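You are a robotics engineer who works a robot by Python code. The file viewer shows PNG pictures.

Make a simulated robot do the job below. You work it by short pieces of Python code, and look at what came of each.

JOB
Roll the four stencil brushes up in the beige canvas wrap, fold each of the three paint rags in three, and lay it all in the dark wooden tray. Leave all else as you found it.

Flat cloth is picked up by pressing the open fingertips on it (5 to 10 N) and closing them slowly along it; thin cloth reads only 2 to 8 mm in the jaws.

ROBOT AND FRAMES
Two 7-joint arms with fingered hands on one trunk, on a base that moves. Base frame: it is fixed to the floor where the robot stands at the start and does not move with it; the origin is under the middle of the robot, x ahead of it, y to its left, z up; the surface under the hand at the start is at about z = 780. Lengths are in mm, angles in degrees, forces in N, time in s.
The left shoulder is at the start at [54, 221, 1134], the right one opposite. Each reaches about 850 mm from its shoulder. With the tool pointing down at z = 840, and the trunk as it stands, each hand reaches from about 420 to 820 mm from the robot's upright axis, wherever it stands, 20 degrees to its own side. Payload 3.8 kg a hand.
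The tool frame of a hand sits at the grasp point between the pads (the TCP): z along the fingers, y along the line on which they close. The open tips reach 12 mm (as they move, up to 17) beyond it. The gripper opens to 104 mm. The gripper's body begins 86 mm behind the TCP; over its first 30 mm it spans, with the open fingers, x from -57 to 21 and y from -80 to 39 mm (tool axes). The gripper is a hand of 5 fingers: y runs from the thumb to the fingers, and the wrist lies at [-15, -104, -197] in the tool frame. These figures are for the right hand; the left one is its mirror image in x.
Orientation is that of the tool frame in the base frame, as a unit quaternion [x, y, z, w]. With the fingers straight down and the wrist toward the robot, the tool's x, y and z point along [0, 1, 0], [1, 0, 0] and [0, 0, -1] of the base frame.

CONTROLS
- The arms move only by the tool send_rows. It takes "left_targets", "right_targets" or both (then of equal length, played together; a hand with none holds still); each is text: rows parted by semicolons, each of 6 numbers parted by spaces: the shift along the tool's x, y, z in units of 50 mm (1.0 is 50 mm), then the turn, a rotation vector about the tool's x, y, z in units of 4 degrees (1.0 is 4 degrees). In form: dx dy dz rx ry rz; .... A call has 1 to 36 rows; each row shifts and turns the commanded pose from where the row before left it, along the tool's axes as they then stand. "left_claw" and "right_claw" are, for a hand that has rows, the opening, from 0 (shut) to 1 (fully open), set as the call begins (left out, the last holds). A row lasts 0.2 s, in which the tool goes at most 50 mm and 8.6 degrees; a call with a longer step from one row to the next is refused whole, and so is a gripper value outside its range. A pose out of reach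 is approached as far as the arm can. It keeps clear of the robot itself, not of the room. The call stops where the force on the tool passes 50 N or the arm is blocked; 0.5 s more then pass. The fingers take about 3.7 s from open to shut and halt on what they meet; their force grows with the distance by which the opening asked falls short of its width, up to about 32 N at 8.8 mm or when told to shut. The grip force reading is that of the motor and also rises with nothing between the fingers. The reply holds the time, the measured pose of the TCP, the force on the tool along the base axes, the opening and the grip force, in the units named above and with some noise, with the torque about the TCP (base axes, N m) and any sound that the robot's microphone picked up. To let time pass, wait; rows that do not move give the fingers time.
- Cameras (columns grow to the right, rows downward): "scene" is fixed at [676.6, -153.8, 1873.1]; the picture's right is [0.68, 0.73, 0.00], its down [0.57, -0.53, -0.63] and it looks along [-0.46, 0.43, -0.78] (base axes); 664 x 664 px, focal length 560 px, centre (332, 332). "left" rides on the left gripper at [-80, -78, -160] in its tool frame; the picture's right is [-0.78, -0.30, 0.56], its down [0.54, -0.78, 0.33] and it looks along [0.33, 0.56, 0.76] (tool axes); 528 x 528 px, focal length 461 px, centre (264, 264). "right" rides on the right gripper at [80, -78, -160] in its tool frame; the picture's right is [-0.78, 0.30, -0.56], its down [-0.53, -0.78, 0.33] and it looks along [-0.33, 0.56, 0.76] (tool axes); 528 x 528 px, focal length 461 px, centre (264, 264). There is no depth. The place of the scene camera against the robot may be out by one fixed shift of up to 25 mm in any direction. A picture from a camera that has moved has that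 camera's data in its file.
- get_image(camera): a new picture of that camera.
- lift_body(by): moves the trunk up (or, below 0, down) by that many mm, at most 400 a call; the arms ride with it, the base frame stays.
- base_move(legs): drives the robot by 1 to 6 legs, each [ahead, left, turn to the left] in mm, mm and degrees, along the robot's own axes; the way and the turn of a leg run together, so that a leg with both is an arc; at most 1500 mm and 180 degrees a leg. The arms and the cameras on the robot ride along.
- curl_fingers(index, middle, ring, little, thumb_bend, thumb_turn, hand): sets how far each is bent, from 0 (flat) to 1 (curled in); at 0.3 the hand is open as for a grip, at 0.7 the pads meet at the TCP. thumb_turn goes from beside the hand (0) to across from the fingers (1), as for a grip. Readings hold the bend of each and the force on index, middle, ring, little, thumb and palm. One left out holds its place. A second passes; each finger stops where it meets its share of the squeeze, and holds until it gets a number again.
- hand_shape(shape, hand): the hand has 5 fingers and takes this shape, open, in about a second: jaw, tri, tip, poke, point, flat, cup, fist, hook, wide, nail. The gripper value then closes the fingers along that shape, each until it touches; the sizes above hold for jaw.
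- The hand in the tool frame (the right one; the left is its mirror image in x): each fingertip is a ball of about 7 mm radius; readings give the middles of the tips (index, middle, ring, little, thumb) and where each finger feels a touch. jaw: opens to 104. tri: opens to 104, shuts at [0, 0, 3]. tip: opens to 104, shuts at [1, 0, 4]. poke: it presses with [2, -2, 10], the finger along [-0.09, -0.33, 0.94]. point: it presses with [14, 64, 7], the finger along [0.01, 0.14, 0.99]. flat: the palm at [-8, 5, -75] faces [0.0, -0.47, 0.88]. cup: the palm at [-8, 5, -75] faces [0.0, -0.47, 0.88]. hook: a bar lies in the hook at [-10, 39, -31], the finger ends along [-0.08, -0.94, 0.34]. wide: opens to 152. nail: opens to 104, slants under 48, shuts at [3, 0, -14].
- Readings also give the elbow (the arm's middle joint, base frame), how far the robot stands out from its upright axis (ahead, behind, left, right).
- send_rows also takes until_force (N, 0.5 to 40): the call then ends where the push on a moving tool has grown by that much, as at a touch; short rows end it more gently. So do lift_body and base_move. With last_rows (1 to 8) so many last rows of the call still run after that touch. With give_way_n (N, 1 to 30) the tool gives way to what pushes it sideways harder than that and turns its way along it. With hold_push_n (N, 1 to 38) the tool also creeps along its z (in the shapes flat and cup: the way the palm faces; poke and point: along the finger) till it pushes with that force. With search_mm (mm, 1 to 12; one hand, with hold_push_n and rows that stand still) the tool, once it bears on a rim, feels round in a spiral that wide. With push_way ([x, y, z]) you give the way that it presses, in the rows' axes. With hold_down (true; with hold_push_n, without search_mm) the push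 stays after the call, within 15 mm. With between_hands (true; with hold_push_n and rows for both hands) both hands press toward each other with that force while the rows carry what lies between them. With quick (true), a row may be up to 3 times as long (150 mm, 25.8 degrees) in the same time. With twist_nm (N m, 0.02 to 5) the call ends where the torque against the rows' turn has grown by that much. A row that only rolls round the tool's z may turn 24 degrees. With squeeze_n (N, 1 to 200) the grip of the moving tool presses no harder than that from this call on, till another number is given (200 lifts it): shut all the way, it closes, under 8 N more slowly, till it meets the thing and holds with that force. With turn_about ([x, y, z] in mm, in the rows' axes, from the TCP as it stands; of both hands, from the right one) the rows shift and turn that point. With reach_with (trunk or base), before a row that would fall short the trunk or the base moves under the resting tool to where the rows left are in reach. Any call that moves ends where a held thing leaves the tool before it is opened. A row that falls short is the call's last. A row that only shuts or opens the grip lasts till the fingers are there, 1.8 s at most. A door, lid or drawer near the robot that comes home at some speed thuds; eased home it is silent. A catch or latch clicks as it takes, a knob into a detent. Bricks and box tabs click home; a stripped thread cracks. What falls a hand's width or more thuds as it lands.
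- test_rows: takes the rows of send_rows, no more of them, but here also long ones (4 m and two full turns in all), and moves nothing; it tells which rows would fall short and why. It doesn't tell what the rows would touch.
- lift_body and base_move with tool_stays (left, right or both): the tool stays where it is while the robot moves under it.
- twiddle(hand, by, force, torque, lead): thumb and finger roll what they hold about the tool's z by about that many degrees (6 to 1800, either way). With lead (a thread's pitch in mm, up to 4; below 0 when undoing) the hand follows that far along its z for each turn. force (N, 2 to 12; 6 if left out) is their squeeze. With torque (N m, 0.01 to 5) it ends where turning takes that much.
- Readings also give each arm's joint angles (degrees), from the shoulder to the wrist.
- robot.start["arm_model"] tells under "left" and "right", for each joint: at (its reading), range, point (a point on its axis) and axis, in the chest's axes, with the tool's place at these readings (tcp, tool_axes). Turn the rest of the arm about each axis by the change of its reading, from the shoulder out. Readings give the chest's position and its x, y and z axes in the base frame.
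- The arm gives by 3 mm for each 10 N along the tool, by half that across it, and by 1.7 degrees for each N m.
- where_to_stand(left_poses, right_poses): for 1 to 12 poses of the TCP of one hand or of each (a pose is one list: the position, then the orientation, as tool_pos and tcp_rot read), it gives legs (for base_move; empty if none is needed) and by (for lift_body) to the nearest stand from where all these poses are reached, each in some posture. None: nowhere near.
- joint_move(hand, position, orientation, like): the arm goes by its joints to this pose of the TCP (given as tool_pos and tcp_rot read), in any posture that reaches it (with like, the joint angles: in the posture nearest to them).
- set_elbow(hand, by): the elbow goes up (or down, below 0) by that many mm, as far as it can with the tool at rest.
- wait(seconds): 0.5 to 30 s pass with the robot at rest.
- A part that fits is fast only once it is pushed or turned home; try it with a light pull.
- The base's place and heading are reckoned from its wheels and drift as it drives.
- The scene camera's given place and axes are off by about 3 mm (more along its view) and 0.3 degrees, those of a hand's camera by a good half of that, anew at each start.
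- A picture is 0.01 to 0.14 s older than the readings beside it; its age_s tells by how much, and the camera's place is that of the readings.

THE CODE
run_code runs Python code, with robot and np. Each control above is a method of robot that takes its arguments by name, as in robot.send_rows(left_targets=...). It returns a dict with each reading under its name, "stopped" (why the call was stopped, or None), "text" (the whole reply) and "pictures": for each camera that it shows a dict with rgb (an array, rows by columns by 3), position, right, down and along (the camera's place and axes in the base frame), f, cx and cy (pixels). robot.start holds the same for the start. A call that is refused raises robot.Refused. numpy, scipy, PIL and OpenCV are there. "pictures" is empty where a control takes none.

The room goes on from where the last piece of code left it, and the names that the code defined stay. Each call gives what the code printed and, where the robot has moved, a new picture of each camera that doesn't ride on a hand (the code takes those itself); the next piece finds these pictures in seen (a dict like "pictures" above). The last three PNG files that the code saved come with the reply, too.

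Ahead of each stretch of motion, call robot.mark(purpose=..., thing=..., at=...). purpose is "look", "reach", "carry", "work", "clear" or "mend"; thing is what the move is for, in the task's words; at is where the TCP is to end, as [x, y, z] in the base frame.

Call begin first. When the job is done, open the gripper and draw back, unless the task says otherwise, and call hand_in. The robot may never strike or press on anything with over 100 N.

Request:
begin()

```text
The code runs in /workdir/runs/start0.
t: 0.0
left_tool_pos: [406.9, 346.8, 916.3]
left_tcp_rot: [0.705, 0.709, 0.001, 0.002]
left_wrist_force: [0.0, 0.0, 0.0]
left_torque: [0.0, 0.0, 0.0]
left_opening: 103.7
left_grasp_force: 0.0
left_shape: jaw
left_bend: [0.3, 0.3, 0.3, 0.3, 0.3, 0.97]
left_finger forces: [0.0, 0.0, 0.1, 0.1, 0.1, 0.1]
left_fingertips: [[-5.9, 57.8, 2.7], [11.2, 59.6, 4.1], [27.9, 59.9, -0.4], [42.9, 56.9, -18.2], [0.0, -59.2, 3.0]]
left_joint angles: [-1.3, 39.9, 26.4, 136.9, 45.7, -93.4, 13.9]
left_elbow: [42.0, 419.0, 918.1]
right_tool_pos: [596.6, 17.7, 1001.7]
right_tcp_rot: [0.708, 0.706, 0.0, 0.001]
right_wrist_force: [0.0, 0.0, 0.0]
right_torque: [0.0, 0.0, 0.0]
right_opening: 103.7
right_grasp_force: 0.0
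right_shape: jaw
right_bend: [0.3, 0.3, 0.3, 0.3, 0.3, 0.97]
right_finger forces: [0.0, 0.0, 0.0, 0.0, 0.0, 0.0]
right_fingertips: [[5.8, 57.5, 2.6], [-11.3, 59.5, 3.8], [-27.8, 59.7, -0.1], [-43.3, 57.1, -18.8], [0.1, -59.0, 1.5]]
right_joint angles: [87.1, 14.3, -64.4, 85.7, 42.3, -93.6, 58.9]
right_elbow: [340.9, -267.0, 1088.0]
trunk travel left (down, up): [-213.0, 243.0]
robot x, y, heading: [-1.3, 0.9, 0.1]
stands out: [670.0, 320.0, 490.0, 340.0]
chest position: [15.1, 0.1, 1140.1]
chest axes: [[0.9879, 0.0, -0.1551], [0.0, 1.0, -0.0001], [0.1551, 0.0001, 0.9879]]
at 0 s; pictures: scene
```

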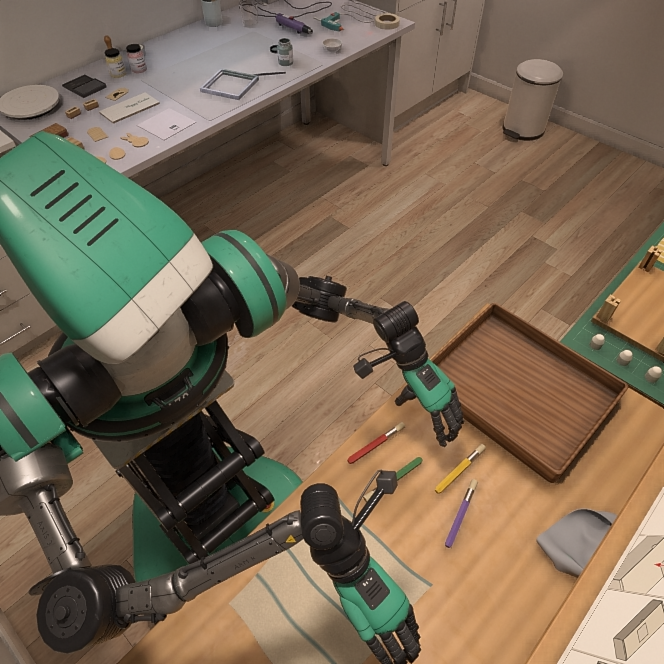

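```python
from PIL import Image
import json
print(robot.start.keys())
for k,v in robot.start.items():
    if k not in('pictures','text'): print(k, v)
def save(p,name,scale=1):
    im=Image.fromarray(p['rgb'])
    if scale!=1: im=im.resize((int(im.width*scale),int(im.height*scale)),Image.LANCZOS)
    im.save(name)
P={}
for c in ['scene','left','right']:
    r=robot.get_image(camera=c)
    print(r.keys())
    P[c]=r['pictures'][c]
    print({k:v for k,v in P[c].items() if k!='rgb'})
save(P['scene'],'s.png',2);save(P['left'],'l.png',2);save(P['right'],'r.png',2)
```

```text
dict_keys(['stopped', 'text', 't', 'left_tool_pos', 'left_tcp_rot', 'left_wrist_force', 'left_torque', 'left_opening', 'left_grasp_force', 'left_shape', 'left_bend', 'left_finger forces', 'left_fingertips', 'left_joint angles', 'left_elbow', 'right_tool_pos', 'right_tcp_rot', 'right_wrist_force', 'right_torque', 'right_opening', 'right_grasp_force', 'right_shape', 'right_bend', 'right_finger forces', 'right_fingertips', 'right_joint angles', 'right_elbow', 'trunk travel left (down, up)', 'robot x, y, heading', 'stands out', 'chest position', 'chest axes', 'pictures', 'arm_model'])
stopped None
t 0.0
left_tool_pos [406.9, 346.8, 916.3]
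left_tcp_rot [0.705, 0.709, 0.001, 0.002]
left_wrist_force [0.0, 0.0, 0.0]
left_torque [0.0, 0.0, 0.0]
left_opening 103.7
left_grasp_force 0.0
left_shape jaw
left_bend [0.3, 0.3, 0.3, 0.3, 0.3, 0.97]
left_finger forces [0.0, 0.0, 0.1, 0.1, 0.1, 0.1]
left_fingertips [[-5.9, 57.8, 2.7], [11.2, 59.6, 4.1], [27.9, 59.9, -0.4], [42.9, 56.9, -18.2], [0.0, -59.2, 3.0]]
left_joint angles [-1.3, 39.9, 26.4, 136.9, 45.7, -93.4, 13.9]
left_elbow [42.0, 419.0, 918.1]
right_tool_pos [596.6, 17.7, 1001.7]
right_tcp_rot [0.708, 0.706, 0.0, 0.001]
right_wrist_force [0.0, 0.0, 0.0]
right_torque [0.0, 0.0, 0.0]
right_opening 103.7
right_grasp_force 0.0
right_shape jaw
right_bend [0.3, 0.3, 0.3, 0.3, 0.3, 0.97]
right_finger forces [0.0, 0.0, 0.0, 0.0, 0.0, 0.0]
right_fingertips [[5.8, 57.5, 2.6], [-11.3, 59.5, 3.8], [-27.8, 59.7, -0.1], [-43.3, 57.1, -18.8], [0.1, -59.0, 1.5]]
right_joint angles [87.1, 14.3, -64.4, 85.7, 42.3, -93.6, 58.9]
right_elbow [340.9, -267.0, 1088.0]
trunk travel left (down, up) [-213.0, 243.0]
robot x, y, heading [-1.3, 0.9, 0.1]
stands out [670.0, 320.0, 490.0, 340.0]
chest position [15.1, 0.1, 1140.1]
chest axes [[0.9879, 0.0, -0.1551], [0.0, 1.0, -0.0001], [0.1551, 0.0001, 0.9879]]
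arm_model {'left': {'at': [-1.25, 39.93, 26.43, 136.93, 45.75, -93.44, 13.92], 'range': [[-66.0, 170.0], [-23.0, 147.0], [-147.0, 147.0], [2.0, 144.0], [-164.0, 164.0], [-115.0, 115.0], [-172.0, 172.0]], 'point': [[39.7, 152.0, 0.2], [39.7, 221.0, 0.2], [38.2, 277.2, -66.9], [61.5, 418.5, -215.7], [146.5, 414.1, -147.6], [286.5, 361.5, 17.8], [326.3, 361.6, -20.2]], 'axis': [[0.0, -1.0, -0.0001], [0.9998, 0.0, -0.0216], [0.0166, -0.6419, 0.7666], [0.4325, -0.6866, -0.5843], [-0.6277, 0.2359, -0.7419], [-0.1618, -0.9717, -0.1722], [-0.7225, -0.0022, 0.6914]], 'slides': [False, False, False, False, False, False, False], 'tcp': [421.4, 346.8, -160.0], 'tool_axes': [[-0.0047, 1.0, -0.0017], [0.987, 0.0049, 0.1609], [0.1609, -0.0009, -0.987]]}, 'right': {'at': [87.14, 14.29, -64.44, 85.65, 42.32, -93.61, 58.85], 'range': [[-66.0, 170.0], [-23.0, 147.0], [-147.0, 147.0], [2.0, 144.0], [-164.0, 164.0], [-115.0, 115.0], [-172.0, 172.0]], 'point': [[39.7, -152.2, 0.2], [39.7, -221.2, 0.2], [124.5, -242.8, -4.0], [329.5, -267.4, -1.4], [390.8, -187.1, 39.8], [461.3, 3.1, 132.4], [500.9, 2.9, 94.2]], 'axis': [[0.0, -1.0, -0.0001], [-0.0497, 0.0001, -0.9988], [0.9679, -0.2468, -0.0482], [-0.0615, -0.4182, 0.9062], [0.3165, 0.8529, 0.4151], [0.5918, -0.5195, 0.6163], [0.7199, -0.0032, -0.694]], 'slides': [False, False, False, False, False, False, False], 'tcp': [595.6, 17.5, -46.0], 'tool_axes': [[0.0041, 1.0, -0.0003], [0.9875, -0.004, 0.1573], [0.1573, -0.0009, -0.9876]]}}
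dict_keys(['stopped', 'text', 'taken', 'pictures'])
{'position': array([ 676.6, -153.8, 1873.1]), 'right': array([0.683 , 0.7304, 0.    ]), 'down': array([ 0.5684, -0.5314, -0.6282]), 'along': array([-0.4588,  0.429 , -0.7781]), 'f': 560.2, 'cx': 332.0, 'cy': 332.0, 'age_s': 0.08}
dict_keys(['stopped', 'text', 'taken', 'pictures'])
{'position': array([ 329.2,  266.5, 1075.9]), 'right': array([-0.2876, -0.7793, -0.5568]), 'down': array([-0.7788,  0.5287, -0.3376]), 'along': array([ 0.5574,  0.3365, -0.7589]), 'f': 461.1, 'cx': 264.0, 'cy': 264.0, 'age_s': 0.087}
dict_keys(['stopped', 'text', 'taken', 'pictures'])
{'position': array([ 519.3,   98.1, 1160.8]), 'right': array([ 0.2937, -0.7757,  0.5586]), 'down': array([-0.7773, -0.534 , -0.3327]), 'along': array([ 0.5563, -0.3365, -0.7598]), 'f': 461.1, 'cx': 264.0, 'cy': 264.0, 'age_s': 0.093}
at 0 s; pictures: s.png, l.png, r.png
```

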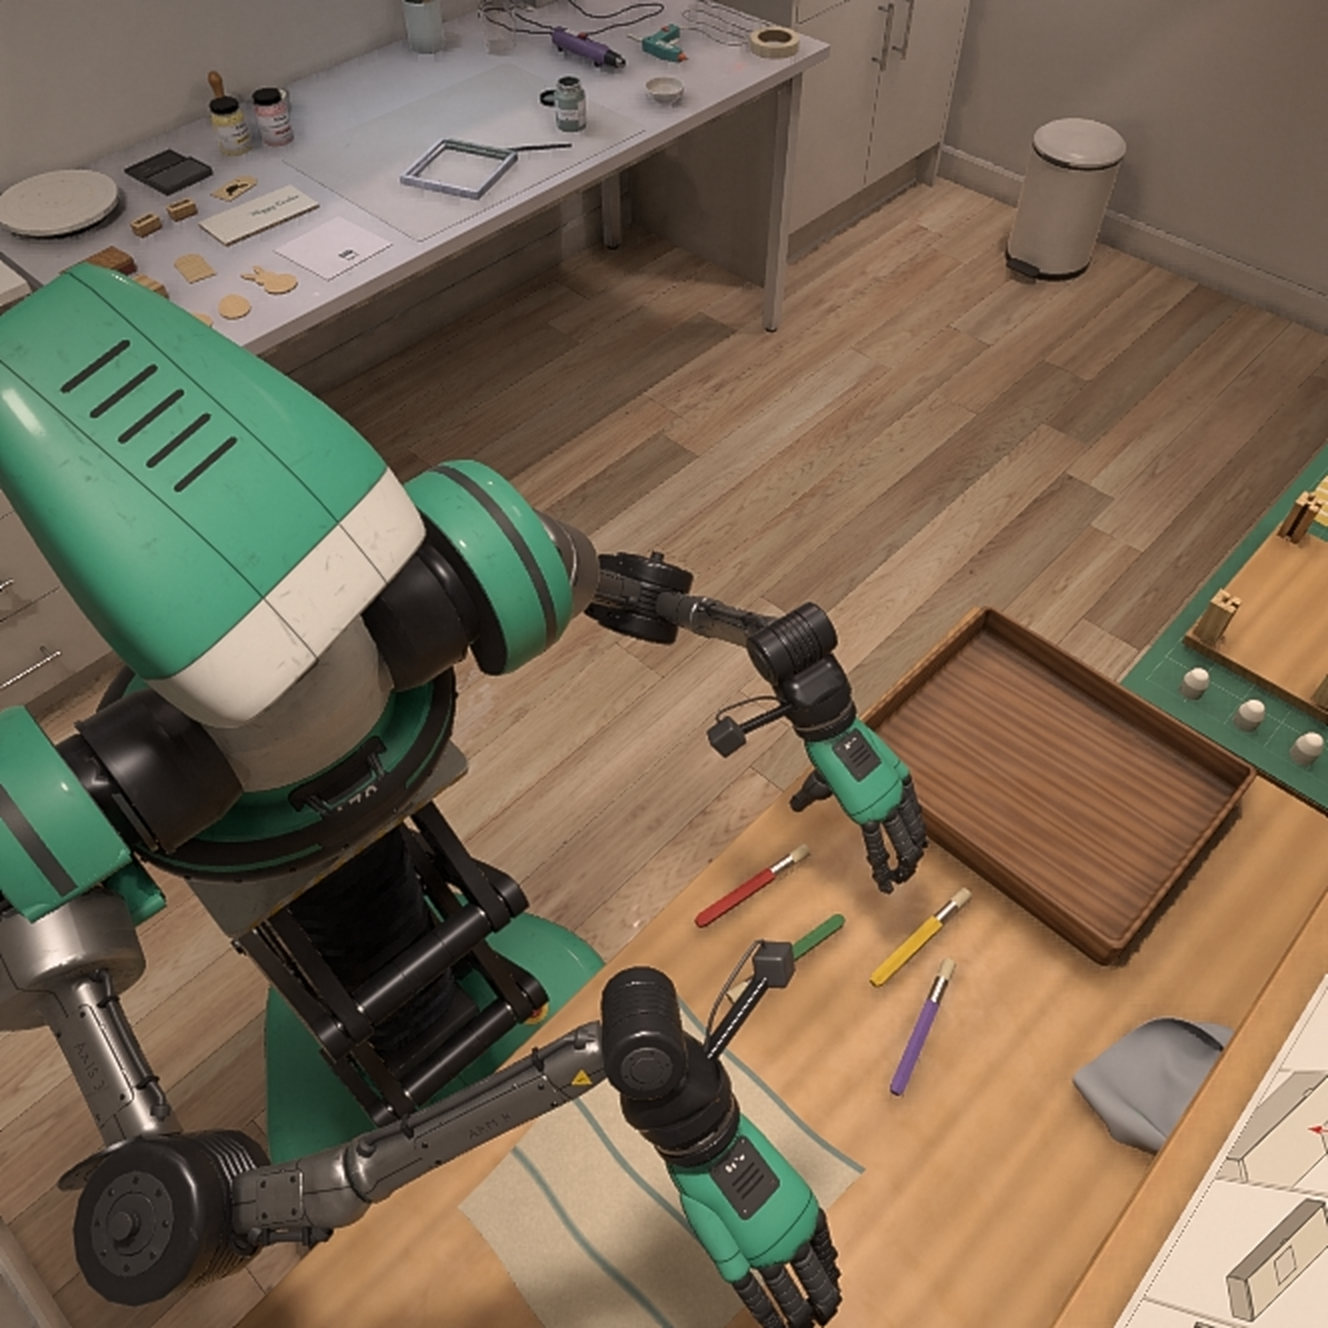

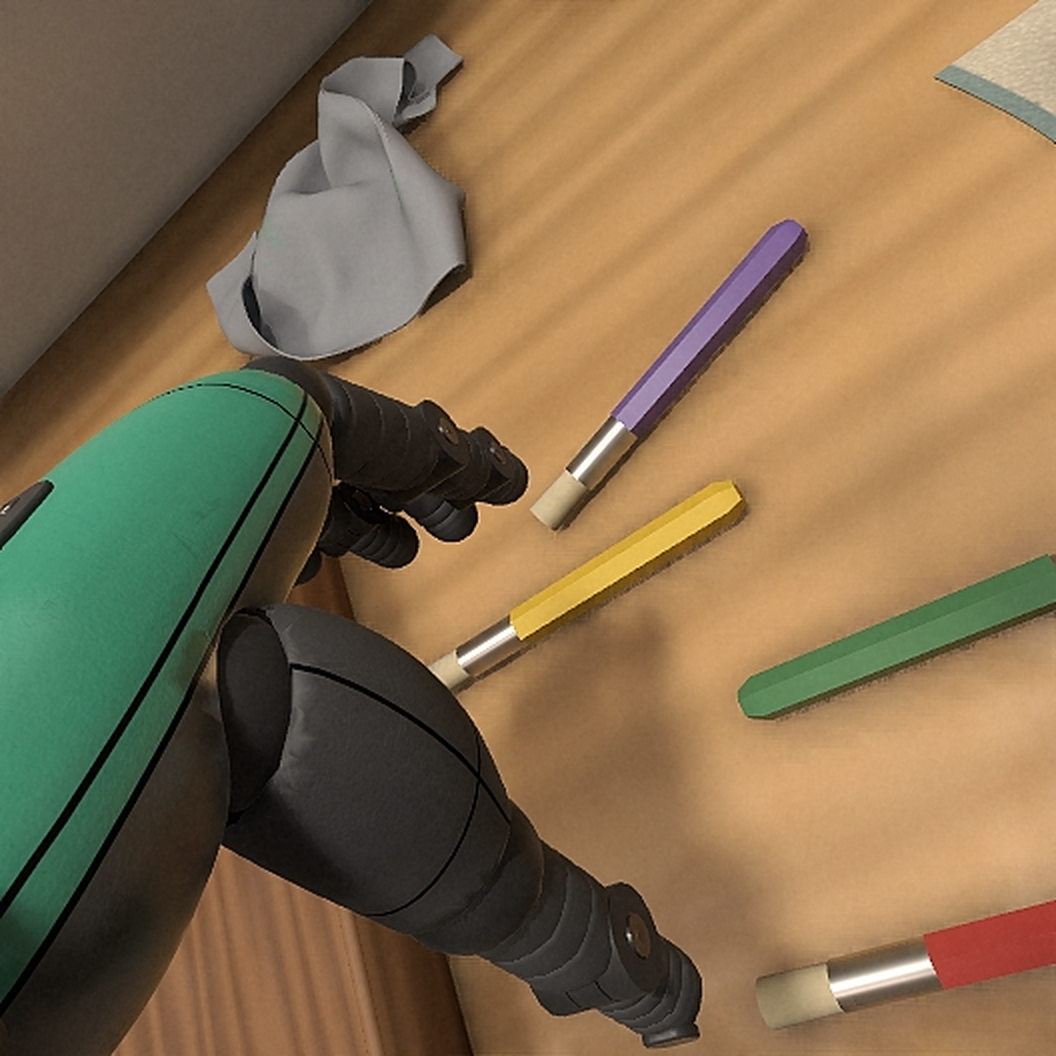

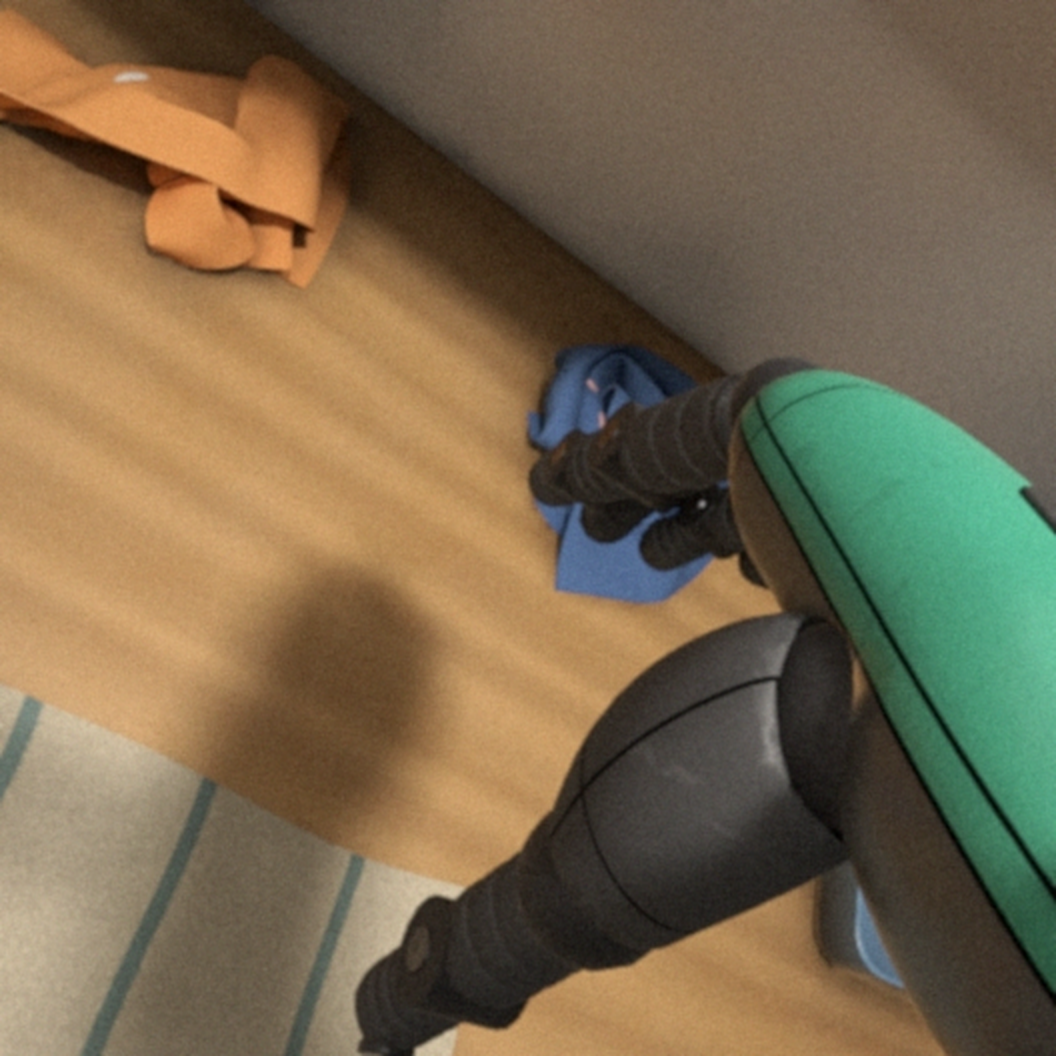

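```python
import cv2
from scipy.spatial.transform import Rotation as Rot
from PIL import ImageDraw
def ray(p,u,v):
    d=p['along']+p['right']*(u-p['cx'])/p['f']+p['down']*(v-p['cy'])/p['f']
    return d/np.linalg.norm(d)
def unp(p,u,v,z=780):
    d=ray(p,u,v); o=np.array(p['position'])
    return o+d*(z-o[2])/d[2]
def proj(p,X):
    X=np.asarray(X,float)-p['position']
    a=X@p['along']
    return np.stack([p['cx']+p['f']*(X@p['right'])/a,p['cy']+p['f']*(X@p['down'])/a],-1)
def tri(obs):
    A=np.zeros((3,3));b=np.zeros(3)
    for p,u,v in obs:
        d=ray(p,u,v);M=np.eye(3)-np.outer(d,d);A+=M;b+=M@p['position']
    X=np.linalg.solve(A,b)
    return X,[np.round(proj(p,X)-[u,v],1) for p,u,v in obs]
def ortho(p,xr=(250,950),yr=(-450,800),z=780,s=1.0,grid=50,name=None):
    # image: up = +x, left = +y
    xs=np.arange(xr[1],xr[0],-1/s); ys=np.arange(yr[1],yr[0],-1/s)
    Y,X=np.meshgrid(ys,xs)
    W=np.stack([X,Y,np.full_like(X,z)],-1)
    uv=proj(p,W).astype(np.float32)
    behind=((W-p['position'])@p['along'])<=0
    uv[behind]=-100
    im=cv2.remap(np.ascontiguousarray(p['rgb']),uv[...,0]-0.5,uv[...,1]-0.5,cv2.INTER_CUBIC)
    im=Image.fromarray(im)
    if grid:
        d=ImageDraw.Draw(im,'RGBA')
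        for x in np.arange(np.ceil(xr[0]/grid)*grid,xr[1],grid):
            v=(xr[1]-x)*s; d.line([(0,v),(im.width,v)],fill=(255,255,255,70)); d.text((2,v-10),str(int(x)),fill=(255,255,0,255))
        for y in np.arange(np.ceil(yr[0]/grid)*grid,yr[1],grid):
            u=(yr[1]-y)*s; d.line([(u,0),(u,im.height)],fill=(255,255,255,70)); d.text((u+2,2),str(int(y)),fill=(255,255,0,255))
    if name: im.save(name)
    return im
for c in P: ortho(P[c],name=c+'_o.png',s=1.1,xr=(200,1000))
```

```text
at 0 s; pictures: scene_o.png, left_o.png, right_o.png
```

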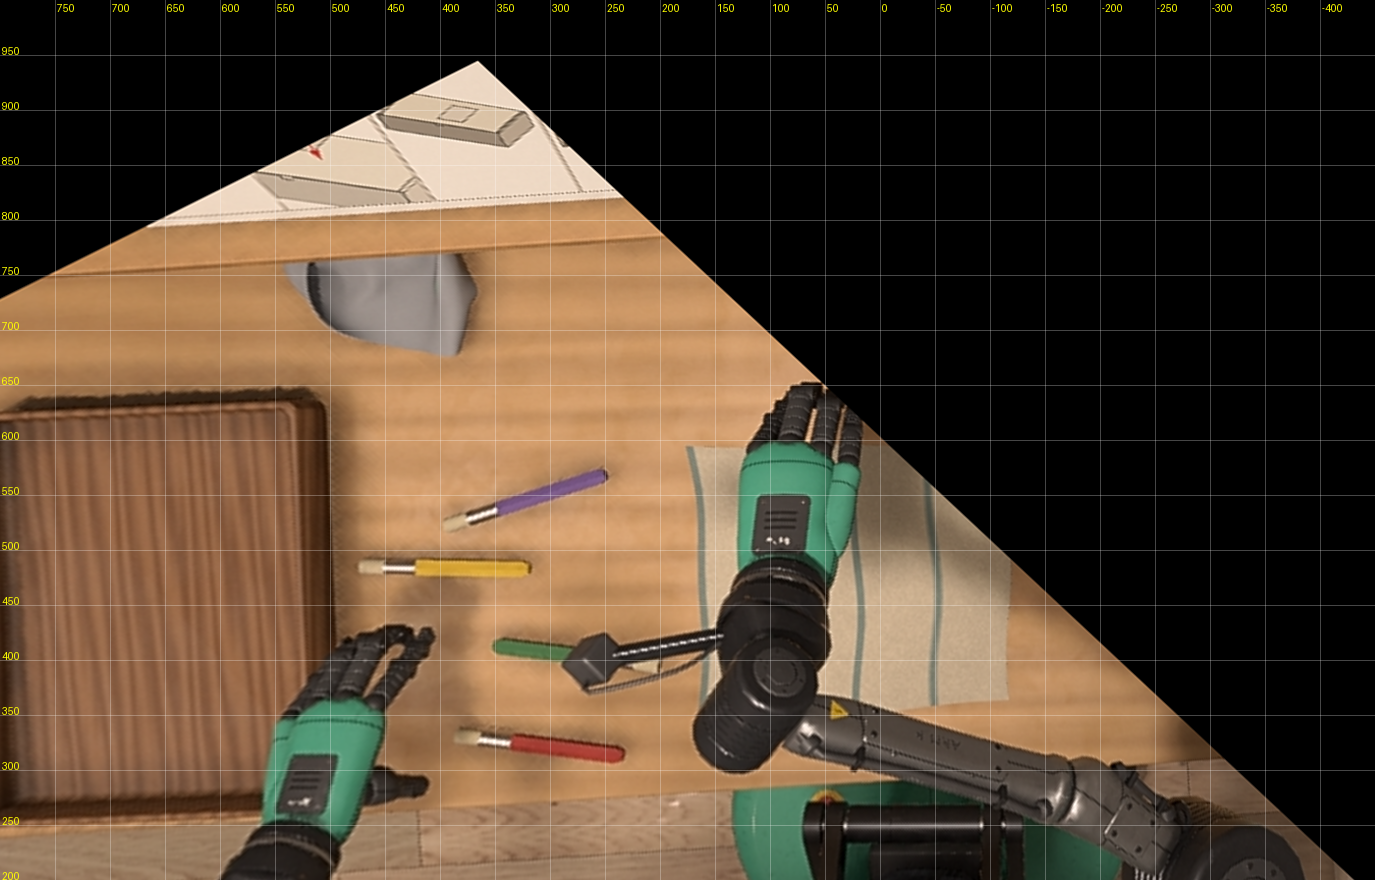

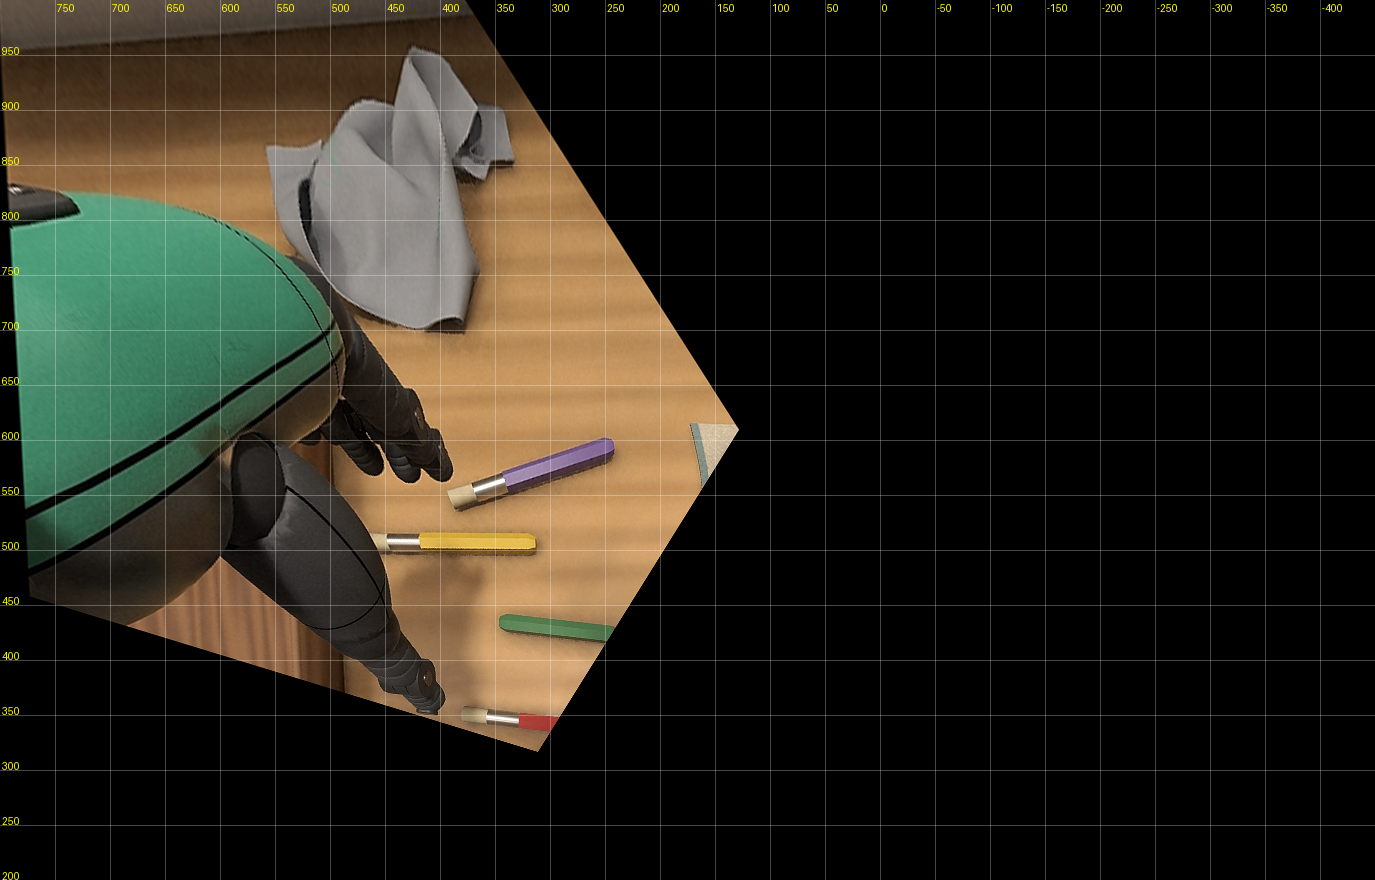

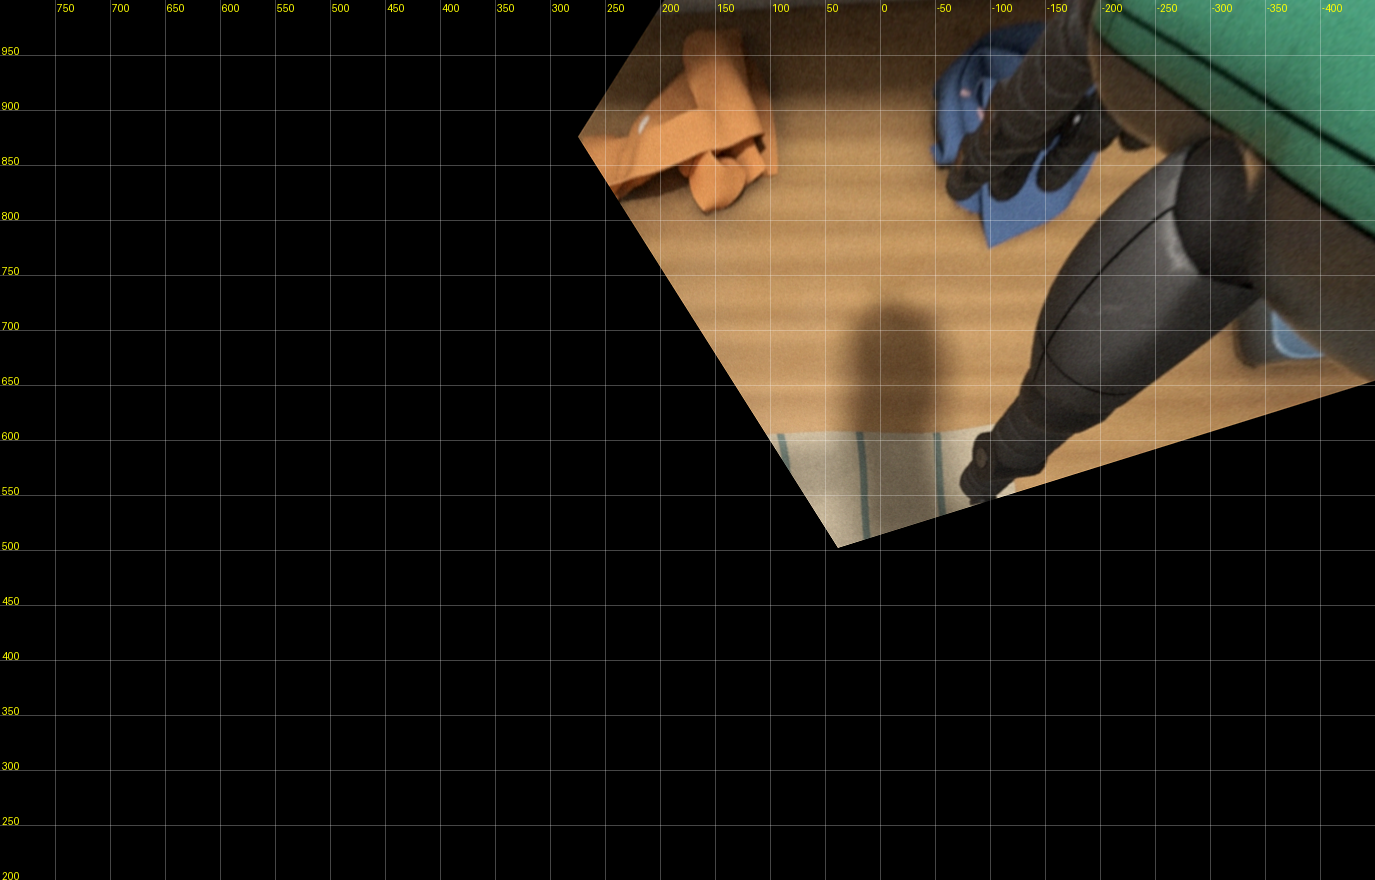

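```python
import time
def crop(p,u0,v0,u1,v1,s=4,name=None,step=20):
    im=Image.fromarray(p['rgb']).crop((u0,v0,u1,v1)).resize((int((u1-u0)*s),int((v1-v0)*s)),Image.BICUBIC)
    if step:
        d=ImageDraw.Draw(im,'RGBA')
        for u in range((u0//step+1)*step,u1,step):
            d.line([((u-u0)*s,0),((u-u0)*s,im.height)],fill=(255,255,255,45)); d.text(((u-u0)*s+2,2),str(u),fill=(0,255,255,255))
        for v in range((v0//step+1)*step,v1,step):
            d.line([(0,(v-v0)*s),(im.width,(v-v0)*s)],fill=(255,255,255,45)); d.text((2,(v-v0)*s+2),str(v),fill=(0,255,255,255))
    if name: im.save(name)
    return im
crop(P['scene'],320,280,664,620,4,'a.png')
crop(P['left'],240,0,528,528,2.6,'b.png')
crop(P['scene'],210,440,460,664,5,'c.png')
```

```text
at 0 s; pictures: a.png, b.png, c.png
```

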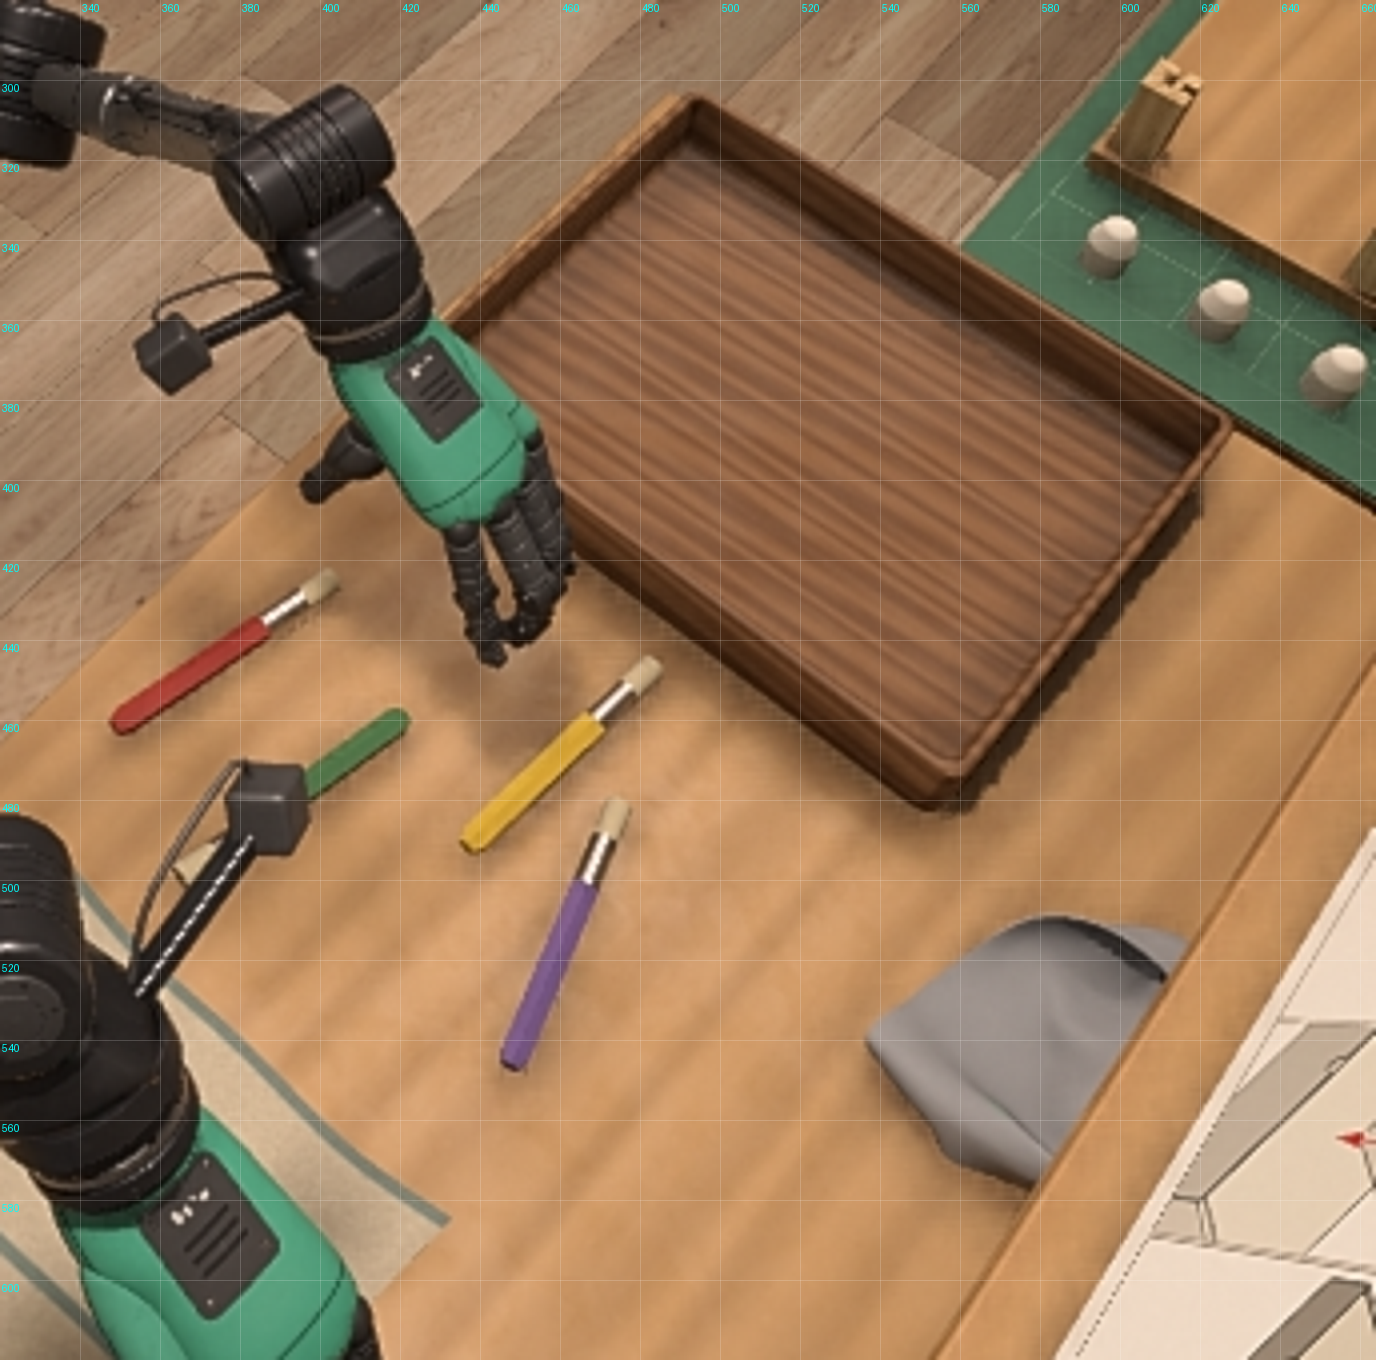

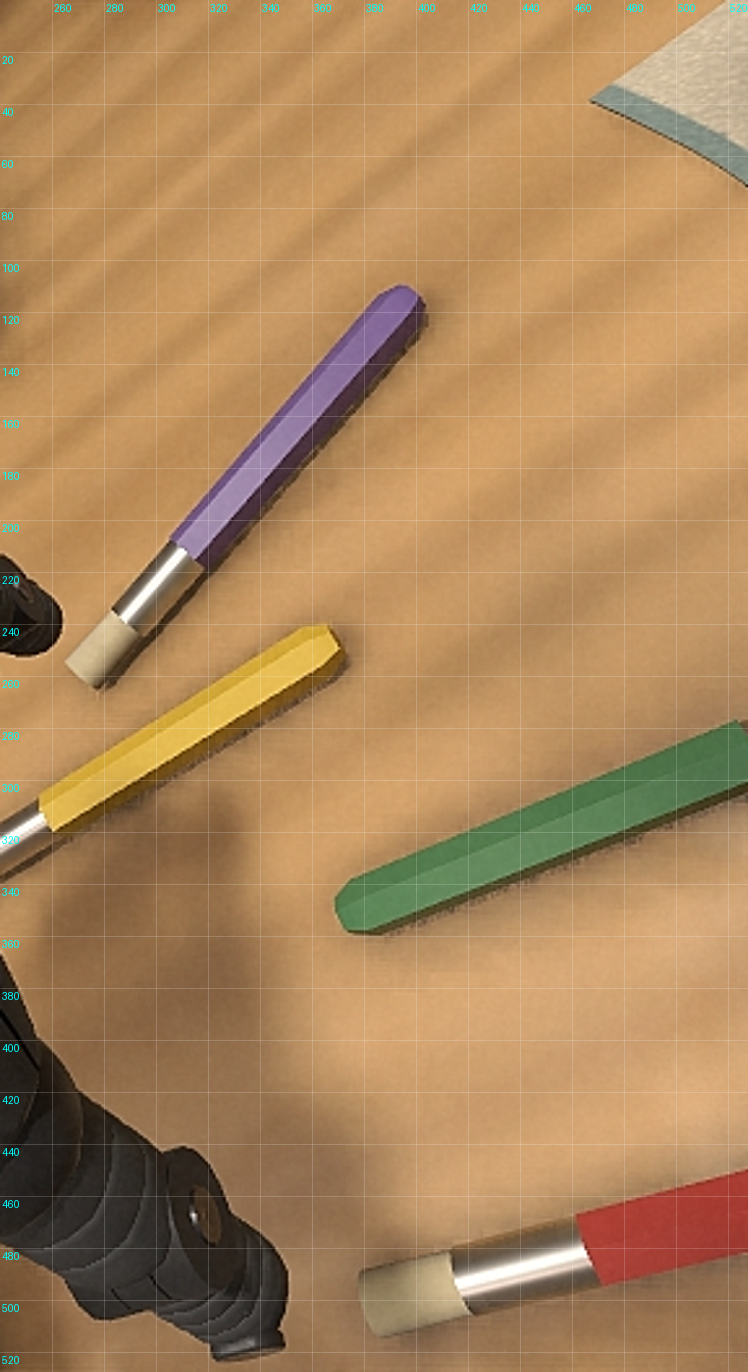

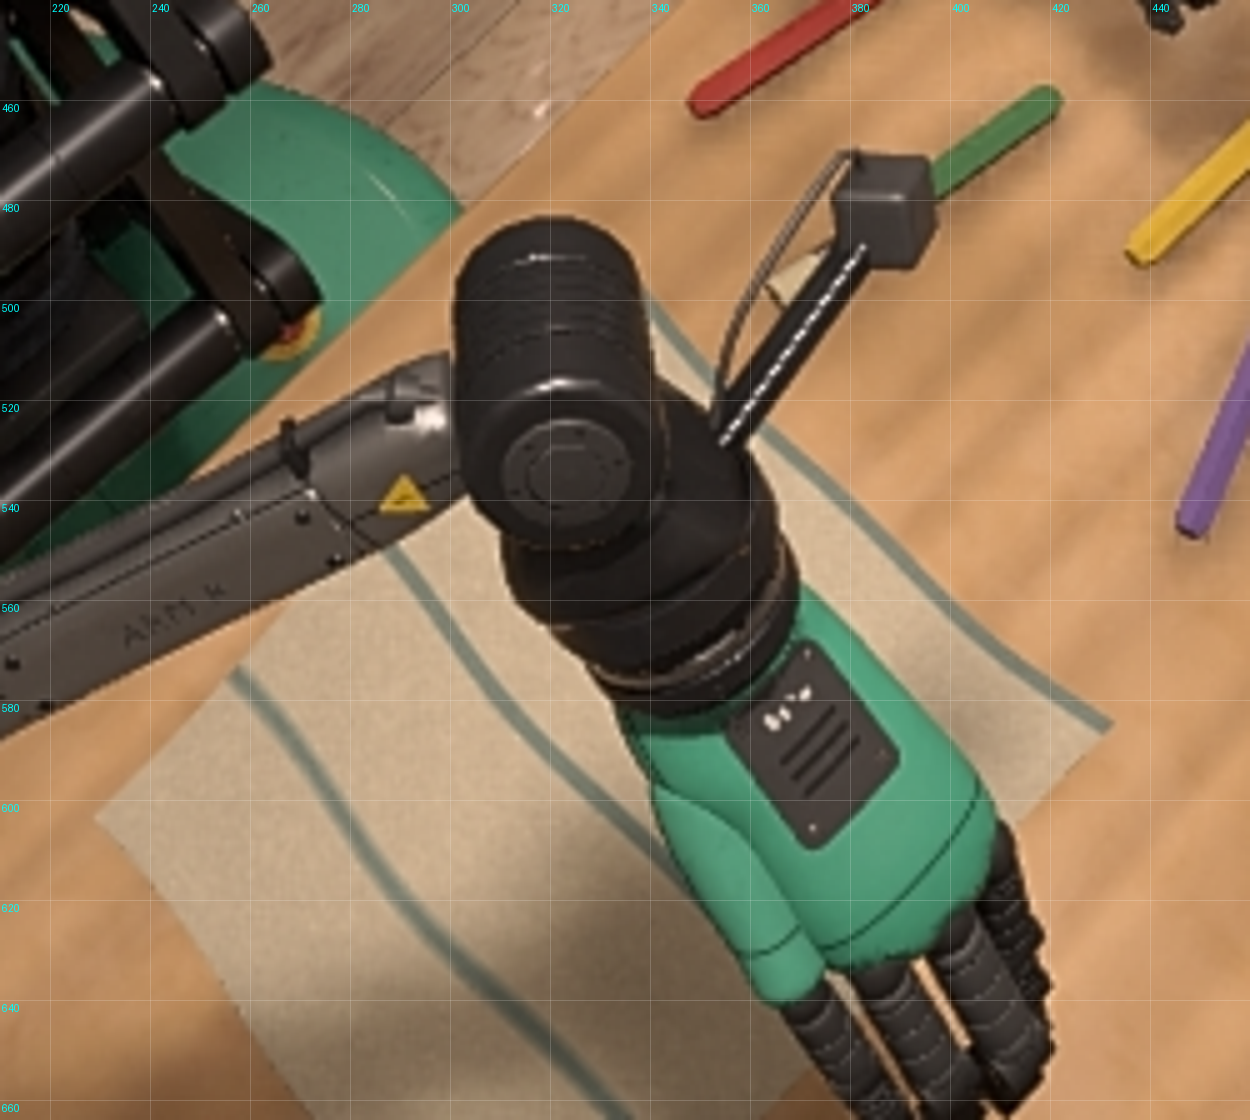

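```python
from scipy.optimize import least_squares
cor=[((466.5,500),(312.3,212.3),7),((448.3,545),(395.8,115.4),7),((468.5,460.5),(257.7,313),7),((437.8,490.8),(366.9,247.3),7),((420,459.8),(374.6,350),7),((386.3,436.5),(466.2,480.8),7),((432.8,584.8),(466.5,38.5),2)]
def res(x,zt=None):
    s=dict(P['scene']); s['position']=P['scene']['position']+x[:3]
    z=x[3] if zt is None else zt
    return np.concatenate([(unp(s,*a,z+h)-unp(P['left'],*b,z+h))[:2] for a,b,h in cor])
for zt in (775,780,785):
    o=least_squares(res,[0,0,0,780.],kwargs=dict(zt=zt)); print(zt,o.x.round(1),np.abs(o.fun).max().round(1))
o=least_squares(res,[0,0,0,780.],kwargs=dict(zt=780)); SH=o.x[:3]
def fixs(p):
    q=dict(p); q['position']=np.array(p['position'])+SH; return q
S0=fixs(P['scene'])
print('tray rim',[unp(S0,320+a/4,280+b/4,z).round() for a,b,z in [(690,95,820),(1232,420,820),(958,785,820)]])
print('tray floor',[unp(S0,320+a/4,280+b/4,z).round() for a,b,z in [(693,135,786),(1197,458,786)]])
print('tray base corner',unp(S0,320+935/4,280+808/4,780).round())
print('wrap',[unp(S0,210+a/5,440+b/5,782).round() for a,b in [(1113,724),(93,818),(235,668),(645,290),(310,1118)]])
for n,a,b in [('red',(118,724),(336,577)),('green',(404,715),(178,880)),('yellow',(468,846),(657,664)),('purple',(511,1066),(619,802))]:
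    A=unp(S0,320+a[0]/4,280+a[1]/4,787);B=unp(S0,320+b[0]/4,280+b[1]/4,787)
    print(n,A.round(),B.round(),((A+B)/2).round(),np.linalg.norm(A-B).round(),np.degrees(np.arctan2(*(B-A)[[1,0]])).round(1))
print('table edge',[unp(S0,*a,780).round() for a in [(346,440),(130,655),(488,304)]])

AM=robot.start['arm_model']
ST={'r':robot.start}
def fk(hand,q,st):
    m=AM[hand]; C=np.array(st['chest axes']).T; c=np.array(st['chest position'])
    R=np.eye(3); t=np.zeros(3); pts=[]
    for i in range(7):
        a=R@np.array(m['axis'][i]); p=R@np.array(m['point'][i])+t
        pts.append(c+C@p)
        Ri=Rot.from_rotvec(a/np.linalg.norm(a)*np.radians(q[i]-m['at'][i])).as_matrix()
        R=Ri@R; t=Ri@(t-p)+p
    return c+C@(R@np.array(m['tcp'])+t), C@R@np.array(m['tool_axes']).T, np.array(pts)
for h in ('left','right'): print(fk(h,robot.start[h+'_joint angles'],robot.start)[2].round())
```

```text
775 [ 25.4 -13.2  17.6 780. ] 3.3
780 [ 19.1  -5.9   4.  780. ] 3.2
785 [ 12.8   1.4  -9.7 780. ] 3.2
tray rim [array([283., 782., 820.]), array([640., 805., 820.]), array([656., 503., 820.])]
tray floor [array([291., 786., 786.]), array([638., 798., 786.])]
tray base corner [654. 508. 780.]
wrap [array([614., 171., 782.]), array([ 383., -123.,  782.]), array([377., -53., 782.]), array([376., 159., 782.]), array([ 510., -125.,  782.])]
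red [334. 229. 787.] [353. 379. 787.] [343. 304. 787.] 150.0 82.7
green [433. 344. 787.] [415. 192. 787.] [424. 268. 787.] 152.0 -96.8
yellow [503. 313. 787.] [506. 465. 787.] [505. 389. 787.] 153.0 88.9
purple [589. 243. 787.] [541. 388. 787.] [565. 315. 787.] 152.0 108.3
table edge [array([290., 261., 780.]), array([ 333., -295.,  780.]), array([259., 808., 780.])]
[[  54.  152. 1134.]
 [  54.  221. 1134.]
 [  42.  277. 1068.]
 [  42.  418.  917.]
 [ 137.  414.  971.]
 [ 301.  362. 1113.]
 [ 334.  362. 1069.]]
[[  54. -152. 1134.]
 [  54. -221. 1134.]
 [ 137. -243. 1117.]
 [ 340. -267. 1087.]
 [ 407. -187. 1119.]
 [ 491.    3. 1199.]
 [ 524.    3. 1155.]]
at 0 s; pictures: none, as the robot has not moved
```

```python
from scipy.spatial.transform import Slerp
R0=np.array([[0,1,0],[1,0,0],[0,0,-1]],float).T
def ori(yaw=0,pitch=0,roll=0):
    # yaw about base z; pitch>0 tips the fingers toward tool +y (wrist lower); roll about tool y
    return Rot.from_euler('z',yaw,degrees=True).as_matrix()@R0@Rot.from_euler('x',-pitch,degrees=True).as_matrix()@Rot.from_euler('y',roll,degrees=True).as_matrix()
def cur(h):
    r=ST['r']; return np.array(r[h+'_tool_pos'],float),Rot.from_quat(r[h+'_tcp_rot']).as_matrix()
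def ang(A,B): return np.degrees(np.linalg.norm(Rot.from_matrix(A.T@B).as_rotvec()))
def dense(start,wps,v,w,blend):
    # returns poses sampled finely in 'row time'
    ps=[start[0]];Rs=[start[1]];ts=[0]
    for wp in wps:
        p=np.array(wp[0],float);R=wp[1] if wp[1] is not None else Rs[-1]
        vv=wp[2] if len(wp)>2 else v
        dt=max(np.linalg.norm(p-ps[-1])/vv,ang(Rs[-1],R)/w,1e-3)
        ps.append(p);Rs.append(R);ts.append(ts[-1]+dt)
    return np.array(ps),Rs,np.array(ts)
def sample(ps,Rs,ts,n,blend):
    sl=Slerp(ts,Rot.from_matrix(np.array(Rs)));T=ts[-1];out=[]
    for k in range(1,n+1):
        t=T*k/n
        b=min(blend,t,T-t)
        tt=np.clip(t+np.linspace(-b,b,9),0,T)
        p=np.stack([np.interp(tt,ts,ps[:,i]) for i in range(3)],1).mean(0)
        out.append((p,sl(tt).mean().as_matrix()))
    return out
def torows(start,poses):
    p,R=start;rows=[]
    for q,Q in poses:
        d=R.T@(q-p)/50; r=np.degrees(Rot.from_matrix(R.T@Q).as_rotvec())/4
        rows.append(' '.join('%.4f'%x for x in list(d)+list(r))); p,R=q,Q
    return ';'.join(rows)
def plan(left=None,right=None,v=40,w=7.5,blend=0.8,hold=0,n=None,starts=None):
    D={}
    for h,wps in (('left',left),('right',right)):
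        if wps is not None:
            s=starts[h] if starts and h in starts else cur(h)
            D[h]=(s,dense(s,wps,v,w,blend))
    N=n or max(1,int(np.ceil(max(d[1][2][-1] for d in D.values())-1e-6)))
    kw={}
    for h,(s,d) in D.items():
        poses=sample(*d,N,blend); poses+= [poses[-1]]*hold
        kw[h+'_targets']=torows(s,poses)
    return kw
def show(r,hands=('left','right')):
    print('t',r.get('t'),'stopped:',r.get('stopped'))
    for h in hands:
        R=Rot.from_quat(r[h+'_tcp_rot']).as_matrix()
        print(' ',h,r[h+'_tool_pos'],'y',R[:,1].round(2),'z',R[:,2].round(2),'F',r[h+'_wrist_force'],'open',r[h+'_opening'],'grip',r[h+'_grasp_force'],'ff',r[h+'_finger forces'])
    for k in r:
        if 'sound' in k or 'mean' in k: print('  ',k,r[k])
def upd(r,hands=('left','right'),quiet=False):
    ST['r']=r
    if not quiet: show(r,hands)
    return r
def go(left=None,right=None,v=40,w=7.5,blend=0.8,hold=0,n=None,quiet=False,**kw):
    k=plan(left,right,v,w,blend,hold,n)
    r=robot.send_rows(**k,**kw)
    return upd(r,[h for h in ('left','right') if h+'_targets' in k],quiet)
def test(left=None,right=None,v=40,w=7.5,blend=0.8,n=None):
    r=robot.test_rows(**plan(left,right,v,w,blend,0,n)); print(r['text']); return r
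def pic(c):
    p=robot.get_image(camera=c)['pictures'][c]
    return fixs(p) if c=='scene' else p
def tips(h):
    p,R=cur(h); return (p+np.array(ST['r'][h+'_fingertips'])@R.T).round(1)
def pose7(p,R): return [float(x) for x in p]+[float(x) for x in Rot.from_matrix(R).as_quat()]
r=test(left=[((343,304,795),ori(-7))])
r=test(left=[((424,268,795),ori(-7)),((495,70,830),ori(-90)),((495,150,795),ori(-90)),((495,0,795),ori(-90))])
r=test(left=[((495,150,900),ori(-90)),((495,100,830),ori(-90,28)),((495,-200,830),ori(-90,28))])
print(robot.where_to_stand(left_poses=[pose7((343,304,795),ori(-7)),pose7((565,315,795),ori(18)),pose7((495,150,795),ori(-90)),pose7((495,-200,830),ori(-90,25))])['text'])
```

```text
every row is in reach
left fingertips at the last pose, as now bent (base frame): [[400.0, 291.0, 792.0], [403.0, 308.0, 791.0], [406.0, 325.0, 795.0], [405.0, 340.0, 814.0], [284.0, 311.0, 793.0]]
every row is in reach
left fingertips at the last pose, as now bent (base frame): [[489.0, -58.0, 792.0], [506.0, -59.0, 791.0], [523.0, -60.0, 795.0], [538.0, -57.0, 814.0], [495.0, 59.0, 793.0]]
every row is in reach
left fingertips at the last pose, as now bent (base frame): [[489.0, -253.0, 855.0], [506.0, -254.0, 855.0], [523.0, -253.0, 859.0], [538.0, -242.0, 874.0], [495.0, -149.0, 801.0]]
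legs: [[75.0, -75.0, 0.0]]
by: 0.0
at 0 s; pictures: scene
```

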